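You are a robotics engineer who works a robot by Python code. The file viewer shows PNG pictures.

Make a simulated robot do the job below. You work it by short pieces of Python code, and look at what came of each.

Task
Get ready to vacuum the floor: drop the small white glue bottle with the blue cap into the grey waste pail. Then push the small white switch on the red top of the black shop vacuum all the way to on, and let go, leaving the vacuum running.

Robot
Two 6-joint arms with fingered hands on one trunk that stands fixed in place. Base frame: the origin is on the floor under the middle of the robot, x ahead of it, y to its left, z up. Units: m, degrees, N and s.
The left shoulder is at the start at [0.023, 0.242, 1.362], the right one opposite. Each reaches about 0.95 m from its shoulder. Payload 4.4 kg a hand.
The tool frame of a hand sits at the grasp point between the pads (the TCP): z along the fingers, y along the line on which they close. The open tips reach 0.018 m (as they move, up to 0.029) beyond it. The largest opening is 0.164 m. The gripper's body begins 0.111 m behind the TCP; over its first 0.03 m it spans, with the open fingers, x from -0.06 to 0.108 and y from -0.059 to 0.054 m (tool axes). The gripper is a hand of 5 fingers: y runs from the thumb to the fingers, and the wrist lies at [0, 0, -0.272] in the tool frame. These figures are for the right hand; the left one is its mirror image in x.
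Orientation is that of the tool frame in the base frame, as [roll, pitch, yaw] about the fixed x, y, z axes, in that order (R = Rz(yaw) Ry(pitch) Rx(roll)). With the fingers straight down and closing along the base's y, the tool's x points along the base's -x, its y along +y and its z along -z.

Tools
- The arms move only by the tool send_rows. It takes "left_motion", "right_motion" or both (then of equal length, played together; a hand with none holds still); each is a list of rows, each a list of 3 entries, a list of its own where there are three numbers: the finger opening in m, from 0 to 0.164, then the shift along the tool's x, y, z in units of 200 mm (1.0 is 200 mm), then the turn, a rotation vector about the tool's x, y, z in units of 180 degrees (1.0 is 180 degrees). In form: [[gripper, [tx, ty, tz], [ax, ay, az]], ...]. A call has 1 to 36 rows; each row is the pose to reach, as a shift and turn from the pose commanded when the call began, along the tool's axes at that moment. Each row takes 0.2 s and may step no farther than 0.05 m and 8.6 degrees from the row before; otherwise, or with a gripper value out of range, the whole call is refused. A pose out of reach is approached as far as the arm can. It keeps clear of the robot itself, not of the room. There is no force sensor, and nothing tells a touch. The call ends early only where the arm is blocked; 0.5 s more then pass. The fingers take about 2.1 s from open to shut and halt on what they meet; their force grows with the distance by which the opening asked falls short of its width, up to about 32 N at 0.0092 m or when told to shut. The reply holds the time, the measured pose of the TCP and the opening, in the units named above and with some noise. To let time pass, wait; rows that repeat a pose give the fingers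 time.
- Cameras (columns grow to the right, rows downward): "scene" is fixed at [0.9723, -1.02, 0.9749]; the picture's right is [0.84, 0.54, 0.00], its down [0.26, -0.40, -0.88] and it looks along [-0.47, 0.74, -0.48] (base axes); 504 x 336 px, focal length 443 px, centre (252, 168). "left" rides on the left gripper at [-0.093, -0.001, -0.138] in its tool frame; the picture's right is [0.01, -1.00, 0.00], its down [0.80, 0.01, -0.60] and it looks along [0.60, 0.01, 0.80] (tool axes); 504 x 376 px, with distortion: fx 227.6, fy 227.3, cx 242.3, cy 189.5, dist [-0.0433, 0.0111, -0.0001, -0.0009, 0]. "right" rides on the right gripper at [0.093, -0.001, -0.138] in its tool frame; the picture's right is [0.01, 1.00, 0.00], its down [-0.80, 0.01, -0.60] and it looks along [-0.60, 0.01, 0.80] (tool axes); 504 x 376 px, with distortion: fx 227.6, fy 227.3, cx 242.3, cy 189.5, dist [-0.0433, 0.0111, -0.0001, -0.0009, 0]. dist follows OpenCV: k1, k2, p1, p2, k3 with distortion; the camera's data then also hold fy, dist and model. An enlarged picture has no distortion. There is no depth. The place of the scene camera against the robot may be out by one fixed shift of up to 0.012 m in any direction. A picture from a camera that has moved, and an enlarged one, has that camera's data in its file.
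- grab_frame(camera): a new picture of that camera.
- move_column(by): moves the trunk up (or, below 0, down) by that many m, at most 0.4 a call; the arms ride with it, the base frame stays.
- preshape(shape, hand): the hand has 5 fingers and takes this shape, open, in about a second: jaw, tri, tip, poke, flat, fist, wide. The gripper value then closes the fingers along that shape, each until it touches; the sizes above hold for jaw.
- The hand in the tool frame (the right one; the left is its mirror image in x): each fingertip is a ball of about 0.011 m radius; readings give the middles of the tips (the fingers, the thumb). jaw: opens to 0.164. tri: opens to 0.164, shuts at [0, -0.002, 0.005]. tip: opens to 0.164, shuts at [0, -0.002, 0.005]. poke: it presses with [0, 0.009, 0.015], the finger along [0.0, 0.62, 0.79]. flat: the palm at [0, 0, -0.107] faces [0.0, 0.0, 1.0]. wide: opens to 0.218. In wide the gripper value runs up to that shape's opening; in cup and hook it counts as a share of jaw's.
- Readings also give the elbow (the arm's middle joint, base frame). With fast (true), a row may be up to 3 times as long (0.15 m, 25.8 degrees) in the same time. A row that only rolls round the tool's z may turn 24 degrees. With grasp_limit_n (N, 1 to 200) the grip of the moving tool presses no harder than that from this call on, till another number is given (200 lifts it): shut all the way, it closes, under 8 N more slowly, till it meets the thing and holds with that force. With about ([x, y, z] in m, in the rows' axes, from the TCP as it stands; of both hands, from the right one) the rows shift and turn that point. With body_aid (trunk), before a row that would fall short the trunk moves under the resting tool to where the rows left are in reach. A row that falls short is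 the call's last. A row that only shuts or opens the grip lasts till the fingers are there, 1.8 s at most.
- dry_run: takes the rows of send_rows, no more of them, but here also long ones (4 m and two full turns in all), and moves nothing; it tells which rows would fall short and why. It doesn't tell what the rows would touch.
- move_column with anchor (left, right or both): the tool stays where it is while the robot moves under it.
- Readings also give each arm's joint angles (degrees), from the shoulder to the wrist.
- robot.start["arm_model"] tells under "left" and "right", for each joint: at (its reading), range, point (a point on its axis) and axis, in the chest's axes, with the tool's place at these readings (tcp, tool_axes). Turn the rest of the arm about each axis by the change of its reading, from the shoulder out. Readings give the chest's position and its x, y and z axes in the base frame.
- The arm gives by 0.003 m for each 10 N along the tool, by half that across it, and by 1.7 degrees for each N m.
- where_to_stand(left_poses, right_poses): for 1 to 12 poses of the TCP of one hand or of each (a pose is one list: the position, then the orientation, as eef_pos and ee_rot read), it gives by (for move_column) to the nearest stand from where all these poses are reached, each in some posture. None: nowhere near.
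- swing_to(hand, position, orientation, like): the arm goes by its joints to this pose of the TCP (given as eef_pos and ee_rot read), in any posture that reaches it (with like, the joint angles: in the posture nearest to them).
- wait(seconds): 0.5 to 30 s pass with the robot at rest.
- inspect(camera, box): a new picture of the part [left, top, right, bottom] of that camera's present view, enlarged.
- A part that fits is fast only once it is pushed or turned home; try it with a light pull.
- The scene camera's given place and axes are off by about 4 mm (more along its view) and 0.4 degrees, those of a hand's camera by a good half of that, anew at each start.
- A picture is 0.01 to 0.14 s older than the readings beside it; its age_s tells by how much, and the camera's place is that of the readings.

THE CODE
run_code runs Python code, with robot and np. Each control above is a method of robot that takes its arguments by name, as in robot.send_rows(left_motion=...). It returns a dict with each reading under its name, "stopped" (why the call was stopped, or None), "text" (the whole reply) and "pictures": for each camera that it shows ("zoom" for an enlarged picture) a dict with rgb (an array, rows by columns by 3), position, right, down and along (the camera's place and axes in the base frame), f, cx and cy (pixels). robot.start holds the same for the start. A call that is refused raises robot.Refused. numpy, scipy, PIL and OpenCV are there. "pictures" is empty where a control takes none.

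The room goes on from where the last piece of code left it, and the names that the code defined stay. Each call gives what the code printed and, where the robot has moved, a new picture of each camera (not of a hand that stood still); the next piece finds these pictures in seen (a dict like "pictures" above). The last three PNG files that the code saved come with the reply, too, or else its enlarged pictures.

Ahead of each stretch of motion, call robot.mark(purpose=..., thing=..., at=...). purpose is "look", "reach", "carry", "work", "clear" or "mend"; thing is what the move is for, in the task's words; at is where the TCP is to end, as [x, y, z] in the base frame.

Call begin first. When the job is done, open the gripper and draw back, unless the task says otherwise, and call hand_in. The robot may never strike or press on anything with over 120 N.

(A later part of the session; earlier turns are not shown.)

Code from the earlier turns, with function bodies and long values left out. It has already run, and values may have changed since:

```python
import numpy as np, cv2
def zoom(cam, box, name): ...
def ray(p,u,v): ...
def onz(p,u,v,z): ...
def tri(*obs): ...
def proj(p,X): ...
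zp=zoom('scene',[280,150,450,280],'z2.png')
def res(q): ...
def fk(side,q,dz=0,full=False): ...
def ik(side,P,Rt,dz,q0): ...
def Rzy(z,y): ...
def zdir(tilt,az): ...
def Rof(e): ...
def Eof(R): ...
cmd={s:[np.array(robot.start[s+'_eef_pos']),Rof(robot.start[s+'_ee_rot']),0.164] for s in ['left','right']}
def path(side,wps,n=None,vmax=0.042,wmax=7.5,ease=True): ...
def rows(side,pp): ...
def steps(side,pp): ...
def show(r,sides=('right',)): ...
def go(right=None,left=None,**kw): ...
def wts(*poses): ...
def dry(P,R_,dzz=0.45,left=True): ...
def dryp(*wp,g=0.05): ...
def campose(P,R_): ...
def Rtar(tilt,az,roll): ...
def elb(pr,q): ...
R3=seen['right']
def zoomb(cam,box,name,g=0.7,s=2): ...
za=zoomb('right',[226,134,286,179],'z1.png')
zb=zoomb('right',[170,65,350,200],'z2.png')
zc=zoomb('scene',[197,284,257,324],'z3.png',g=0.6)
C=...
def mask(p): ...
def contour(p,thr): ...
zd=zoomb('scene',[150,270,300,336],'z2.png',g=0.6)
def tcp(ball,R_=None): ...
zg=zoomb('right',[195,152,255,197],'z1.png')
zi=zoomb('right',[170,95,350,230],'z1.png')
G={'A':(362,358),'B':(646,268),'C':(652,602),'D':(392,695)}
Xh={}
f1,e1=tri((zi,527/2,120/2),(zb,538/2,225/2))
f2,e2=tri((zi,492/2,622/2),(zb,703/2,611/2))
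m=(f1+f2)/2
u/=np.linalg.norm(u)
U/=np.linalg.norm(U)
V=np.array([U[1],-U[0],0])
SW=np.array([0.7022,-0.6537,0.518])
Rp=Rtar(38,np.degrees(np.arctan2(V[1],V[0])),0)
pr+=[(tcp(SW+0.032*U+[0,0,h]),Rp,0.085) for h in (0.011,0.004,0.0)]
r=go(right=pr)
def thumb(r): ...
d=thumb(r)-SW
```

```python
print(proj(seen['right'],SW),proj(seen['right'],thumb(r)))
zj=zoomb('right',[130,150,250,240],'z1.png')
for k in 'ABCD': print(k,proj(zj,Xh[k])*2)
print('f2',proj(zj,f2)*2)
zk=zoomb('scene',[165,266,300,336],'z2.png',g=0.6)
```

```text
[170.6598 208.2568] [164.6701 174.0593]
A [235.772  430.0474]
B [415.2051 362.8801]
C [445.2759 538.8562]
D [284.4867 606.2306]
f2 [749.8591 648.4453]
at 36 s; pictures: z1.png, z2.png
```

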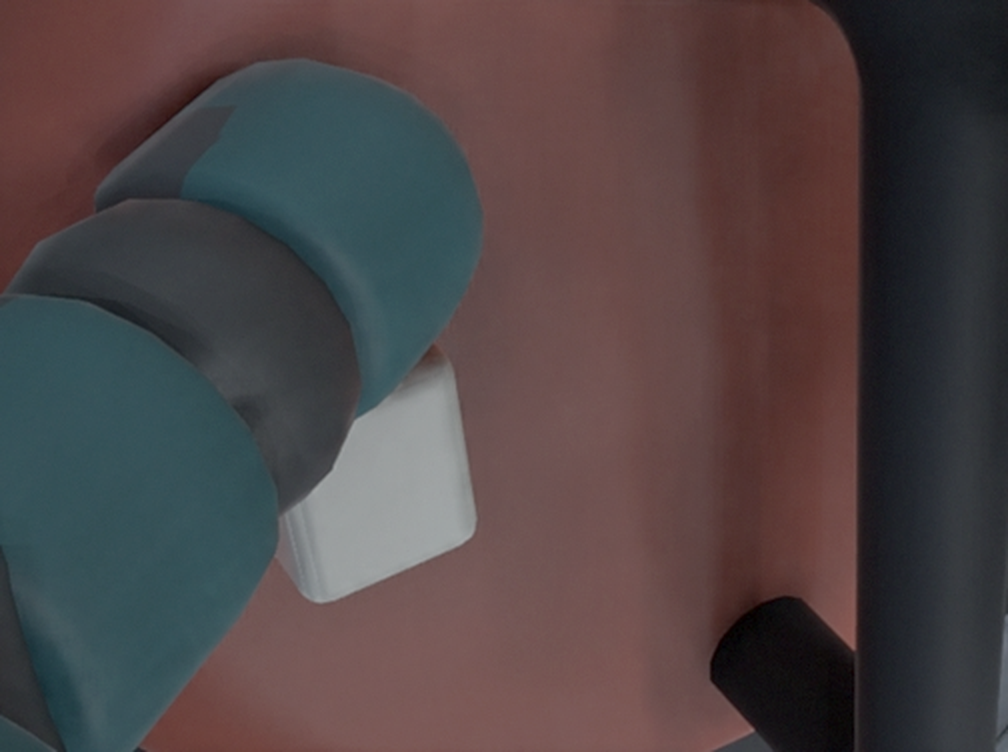

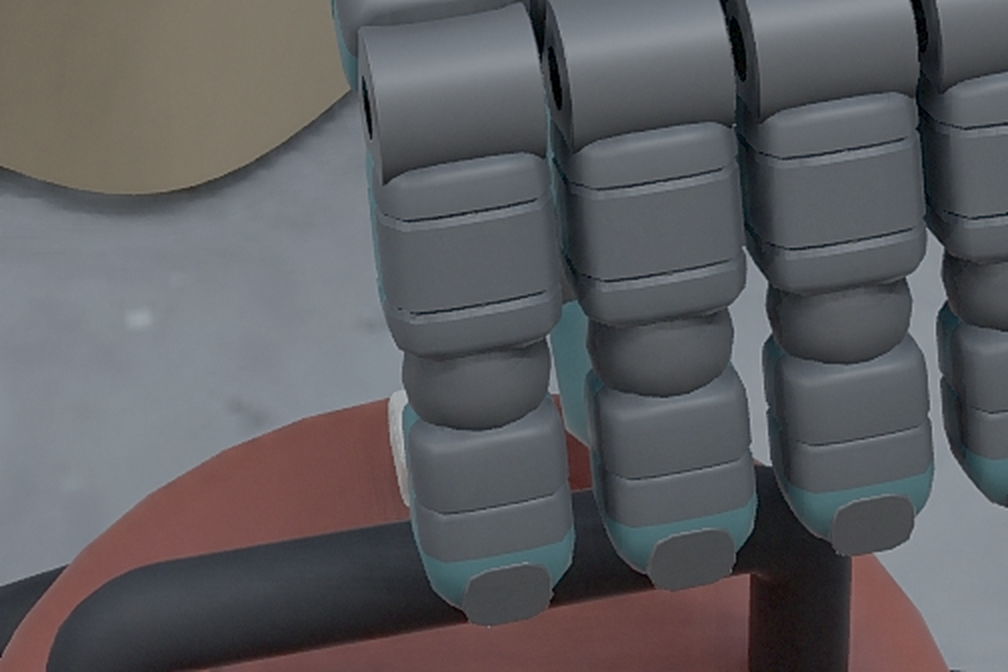

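```python
def meas(p,D,Cc,F):
    a=onz(p,D[0]/2,D[1]/2,0.518);b=onz(p,Cc[0]/2,Cc[1]/2,0.518);f=onz(p,F[0]/2,F[1]/2,0.503)
    e=(a+b)/2; return 'edge U,V',round((e-SW)@U,4),round((e-SW)@V,4),'foot U,V',round((f-SW)@U,4),round((f-SW)@V,4),'rel',round((e-f)@U,4)
print(meas(zj,(316,606),(478,533),(712,668)))
robot.mark(purpose='work',thing='small white switch on the shop vacuum',at=tcp(SW-0.002*U).tolist())
pr=[(tcp(SW+s*U),Rp,0.085) for s in (0.028,0.023,0.018,0.014)]
r=go(right=pr)
d=thumb(r)-SW;print(r['right_fingertips'][4],'thumb U,V,z',d@U,d@V,d[2])
zl=zoomb('right',[130,140,250,230],'z1.png')
zm=zoomb('scene',[165,266,300,336],'z2.png',g=0.6)
```

```text
('edge U,V', np.float64(-0.0134), np.float64(0.0032), 'foot U,V', np.float64(-0.0706), np.float64(0.0477), 'rel', np.float64(0.0571))
t 36.6 stopped None trunk [-0.214, 0.528]
right [0.7449, -0.6716, 0.5558] [142.1, -0.2, 46.1] grip 0.0837 q [47.2, 45.2, 0.0, 48.7, 18.3, -60.0, 34.6] elbow [0.3066, -0.4557, 0.7847]
  err [0.0013 0.0023 0.002 ] [ 0.2135 -0.0664 -0.1153]
[0.0005, -0.0559, 0.0022] thumb U,V,z 0.01733543028976442 0.0004559772047581033 0.0017274374319079522
at 37 s; pictures: scene, right, z1.png, z2.png
```

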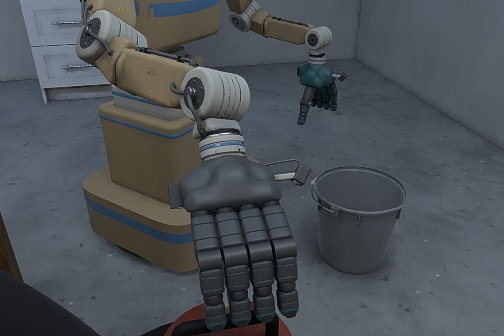

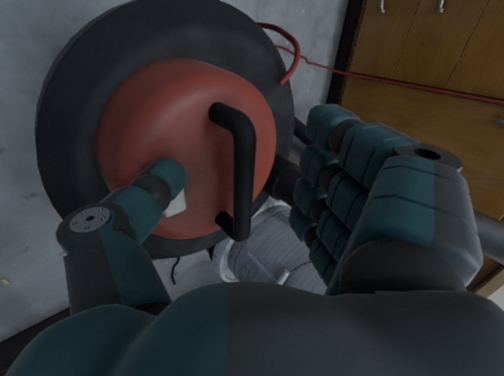

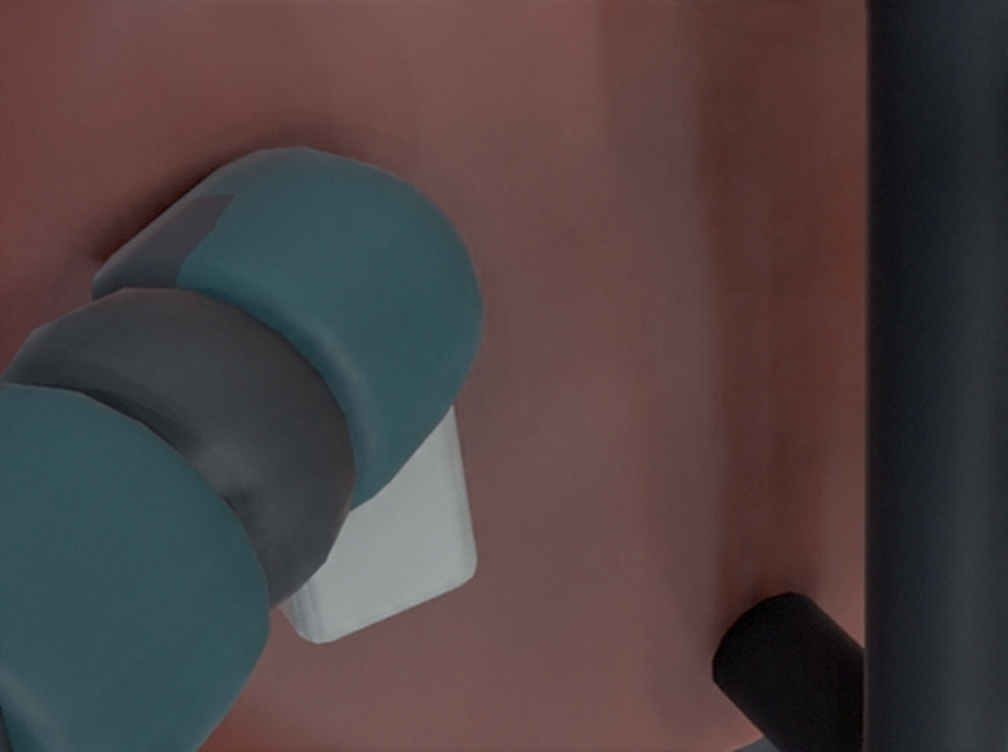

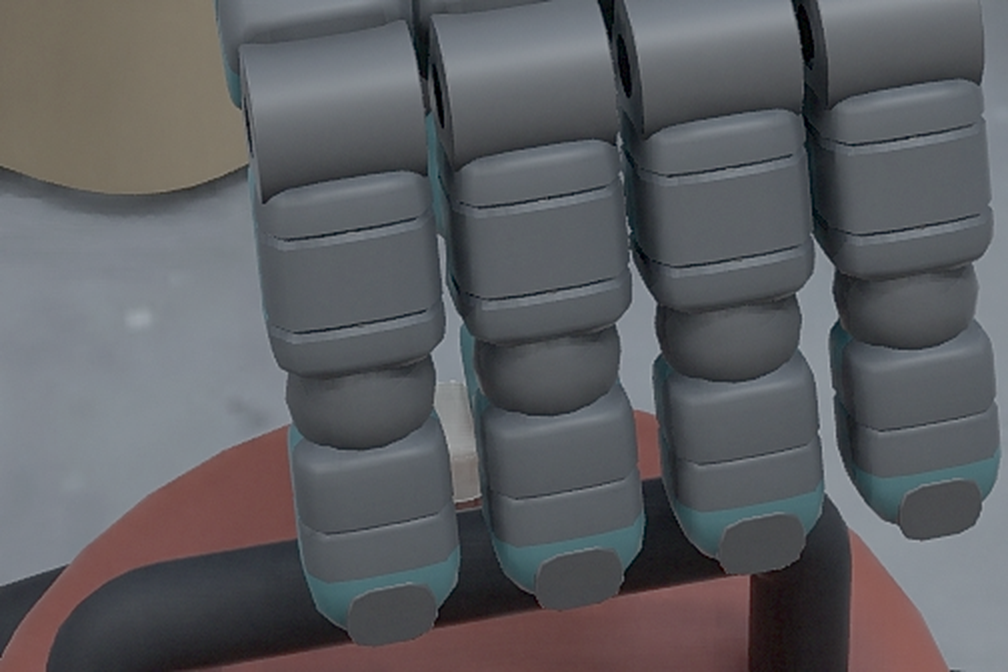

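```python
print(meas(zl,(316,648),(480,574),(714,665)))
dd=np.abs(zm['rgb'].astype(int)-zk['rgb'].astype(int)).mean(2)
print(dd[280:330,0:120].mean(), cv2.phaseCorrelate(zk['rgb'][270:336,0:140,0].astype(np.float32),zm['rgb'][270:336,0:140,0].astype(np.float32)))
```

```text
('edge U,V', np.float64(-0.0226), np.float64(0.0024), 'foot U,V', np.float64(-0.0685), np.float64(0.0467), 'rel', np.float64(0.0459))
2.8565555555555555 ((0.001243359214697648, -0.008938949986486477), 0.9835492326521579)
at 37 s; pictures: none, as the robot has not moved
```

```python
pr=[(tcp(SW+s*U-[0,0,0.001]),Rp,0.085) for s in (0.010,0.005,0.001,-0.002)]
r=go(right=pr)
d=thumb(r)-SW;print(r['right_fingertips'][4],'thumb U,V,z',d@U,d@V,d[2])
zn=zoomb('right',[130,140,250,230],'z1.png')
zo=zoomb('scene',[165,266,300,336],'z2.png',g=0.6)
print(cv2.phaseCorrelate(zk['rgb'][270:336,0:90,0].astype(np.float32),zo['rgb'][270:336,0:90,0].astype(np.float32)))
```

```text
t 37.9 stopped None trunk [-0.214, 0.528]
right [0.7386, -0.6774, 0.557] [142.3, -1.2, 45.4] grip 0.0857 q [45.8, 46.4, 0.0, 49.9, 20.4, -59.9, 35.1] elbow [0.2996, -0.4661, 0.7803]
  err [0.0061 0.0081 0.0042] [ 1.0695 -0.6214 -0.8123]
[0.0004, -0.0576, 0.0048] thumb U,V,z 0.009900618814464817 6.053579197517035e-05 -4.895372729962766e-06
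((-6.15778258695282, -0.22979148685973882), 0.6258005142211914)
at 38 s; pictures: scene, right, z1.png, z2.png
```

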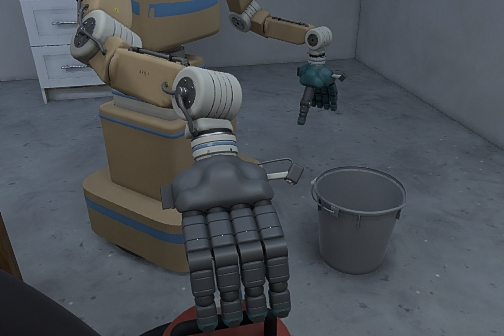

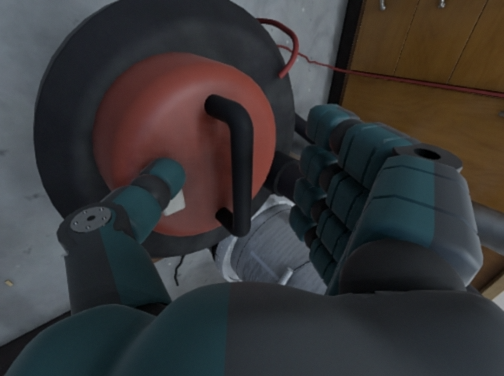

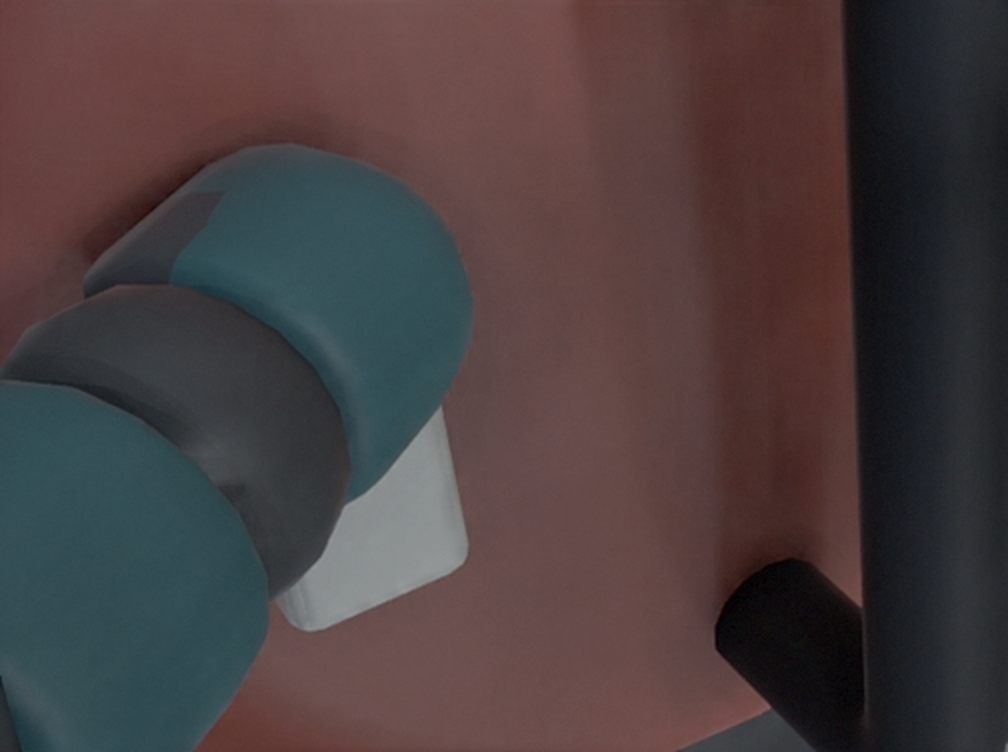

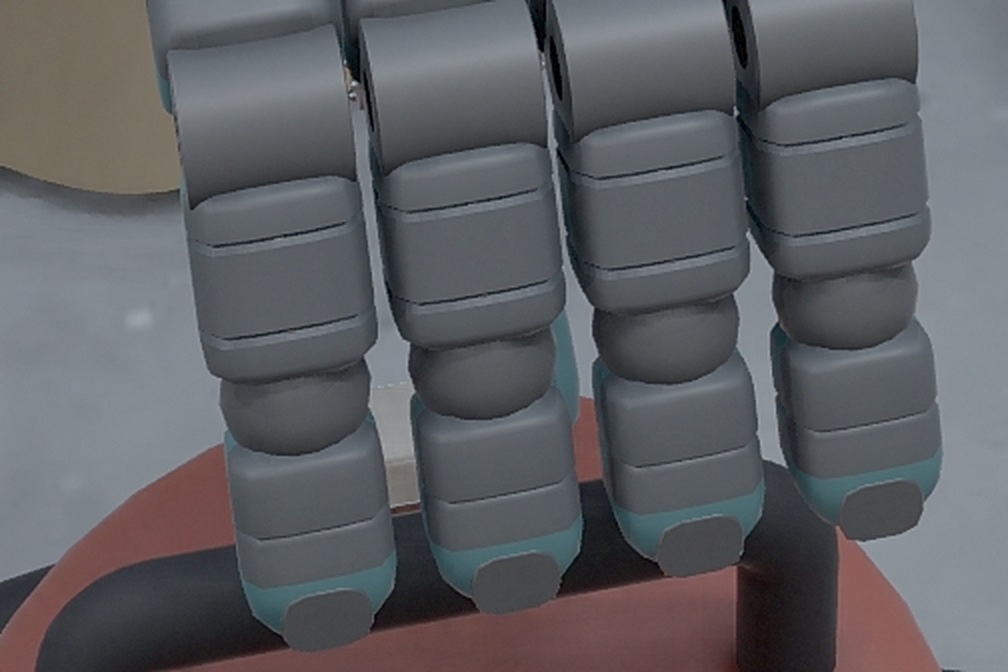

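```python
print(meas(zn,(306,636),(471,559),(716,632)))
Pend=tcp(SW+0.04*U-0.07*V+[0,0,0.12])
robot.mark(purpose='clear',thing='small white switch on the shop vacuum',at=Pend.tolist())
pr=[(tcp(SW+s*U+[0,0,h]),Rp,0.085) for s,h in ((0.005,0),(0.014,0.001),(0.022,0.007))]
c0=cmd['right'];cmd['right']=list(pr[-1])
pr+=path('right',[(tcp(SW+0.032*U-0.01*V+[0,0,0.05]),Rp,0.10),(Pend,Rp,0.164)],n=8)
cmd['right']=c0
print(steps('right',pr))
r=go(right=pr)
zq=zoomb('scene',[197,284,257,324],'z2.png',g=0.6)
zr=zoomb('scene',[150,270,300,336],'z3.png',g=0.6)
```

```text
('edge U,V', np.float64(-0.0272), np.float64(-0.0002), 'foot U,V', np.float64(-0.0688), np.float64(0.0445), 'rel', np.float64(0.0416))
(11, np.float64(0.024117387933299372), np.float64(3.4507517347866747e-15))
t 40.6 stopped None trunk [-0.214, 0.528]
right [0.7085, -0.6072, 0.6747] [142.0, 0.1, 46.1] grip 0.1557 q [41.5, 51.5, 0.0, 80.0, 22.3, -84.8, 43.8] elbow [0.2709, -0.49, 0.789]
  err [-0.0025 -0.0005  0.0009] [-0.0721  0.0693 -0.1154]
at 41 s; pictures: scene, right, z2.png, z3.png
```

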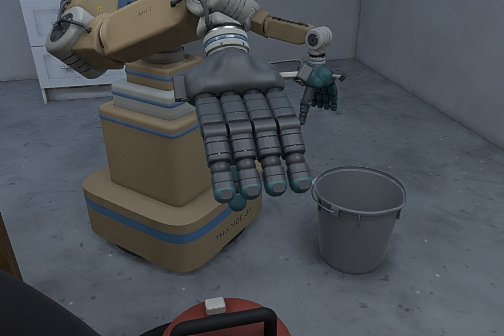

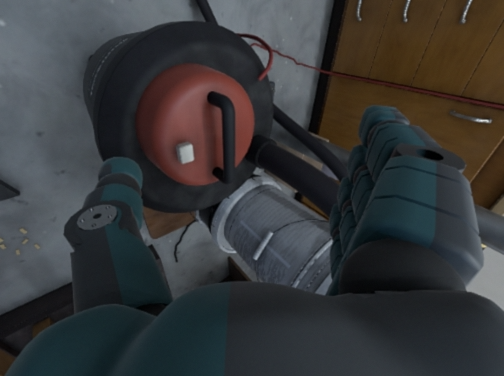

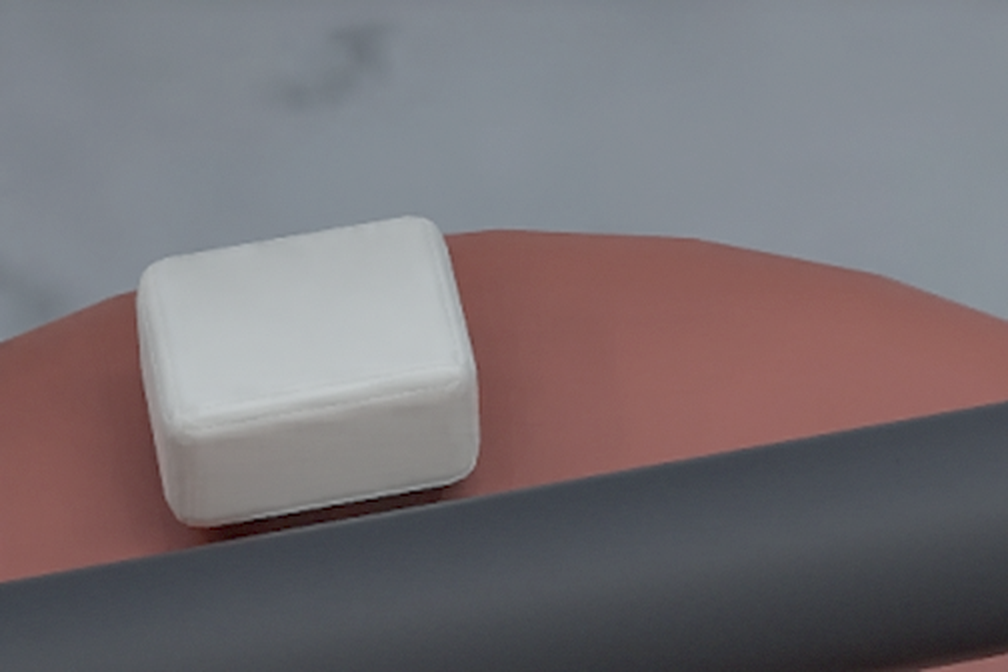

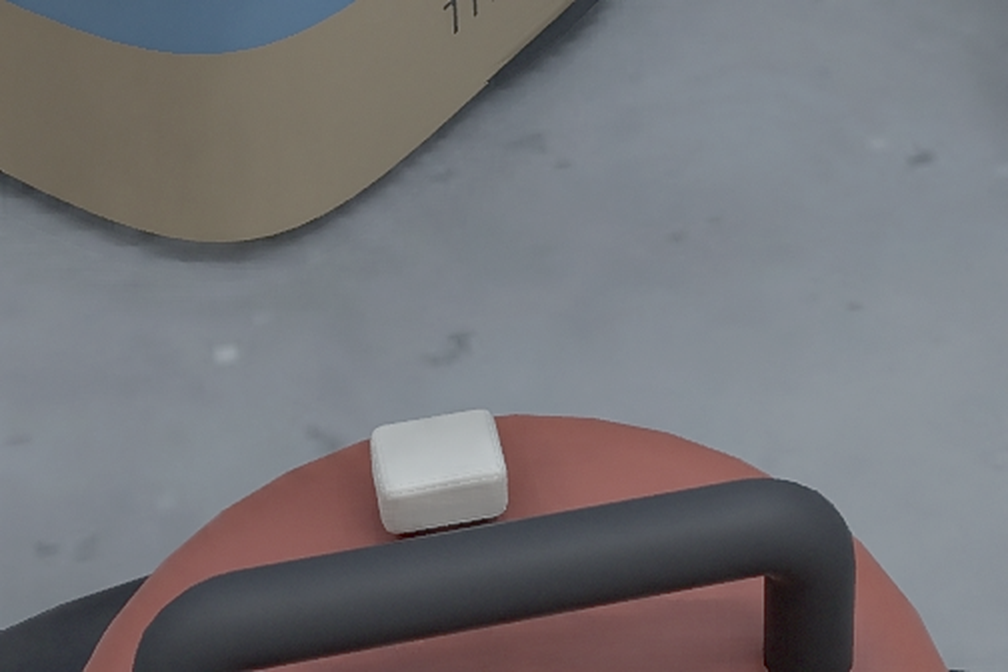

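```python
def shift(a,b,box):
    x0,y0,x1,y1=box;t=a['rgb'][y0:y1,x0:x1]
    m=cv2.matchTemplate(b['rgb'],t,cv2.TM_CCOEFF_NORMED);_,s,_,l=cv2.minMaxLoc(m);return l[0]-x0,l[1]-y0,round(s,3)
def disp(box,z):
    dx,dy,s=shift(zd,zr,box);c=((box[0]+box[2])/2,(box[1]+box[3])/2)
    d=onz(zr,c[0]+dx,c[1]+dy,z)-onz(zd,*c,z);return round(d@U*1000,1),round(d@V*1000,1),s
print('switch',disp((228,204,292,258),0.517),'handle right',disp((380,240,440,310),0.54),'handle left',disp((68,285,130,330),0.54))
zp2=zoomb('scene',[280,150,450,280],'z1.png')
print('pail',shift(zp,zp2,(150,120,340,325)))
zs=zoomb('right',[125,55,285,200],'z2.png')
```

```text
switch (np.float64(-16.4), np.float64(-1.7), 0.96) handle right (np.float64(-1.7), np.float64(-2.4), 0.993) handle left (np.float64(-1.7), np.float64(-0.9), 0.988)
pail (-1, 0, 0.972)
at 41 s; pictures: z1.png, z2.png
```

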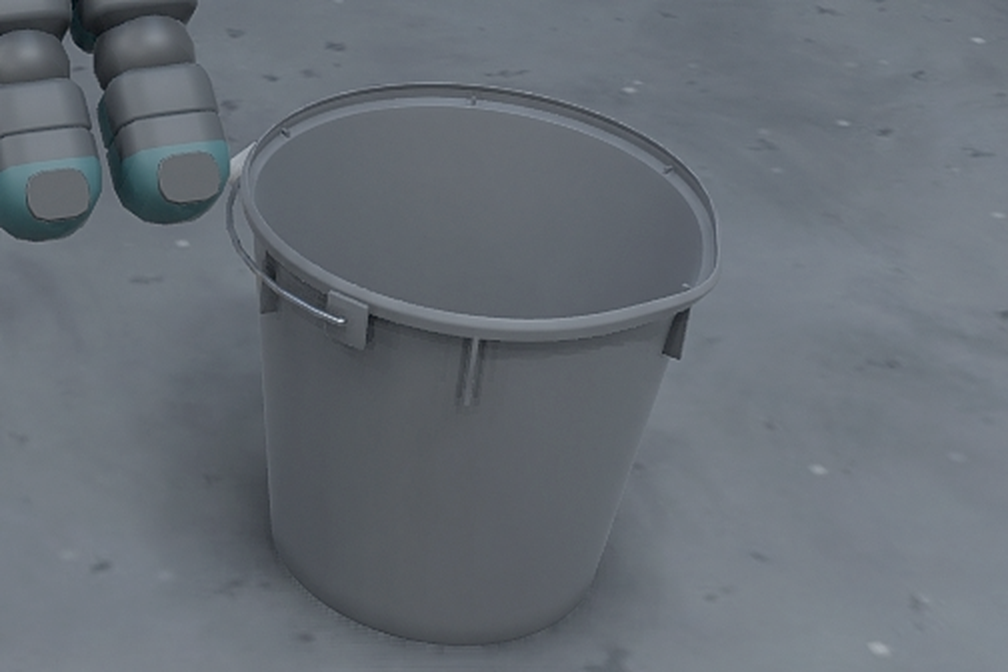

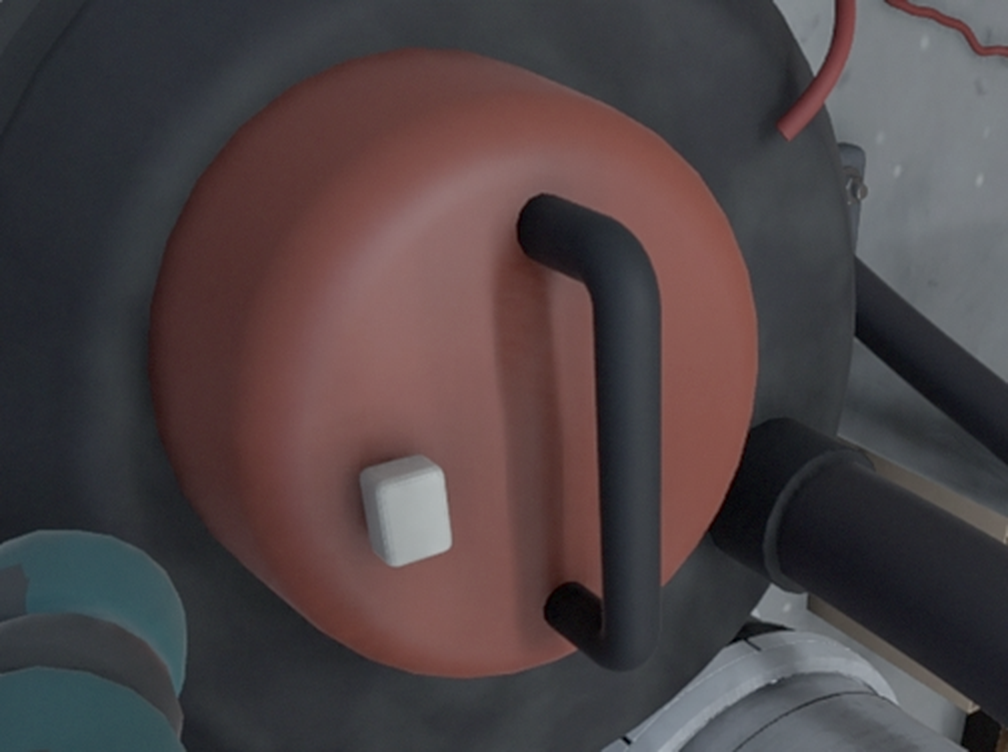

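Request:
hand_in()

```text
Handed in.
```

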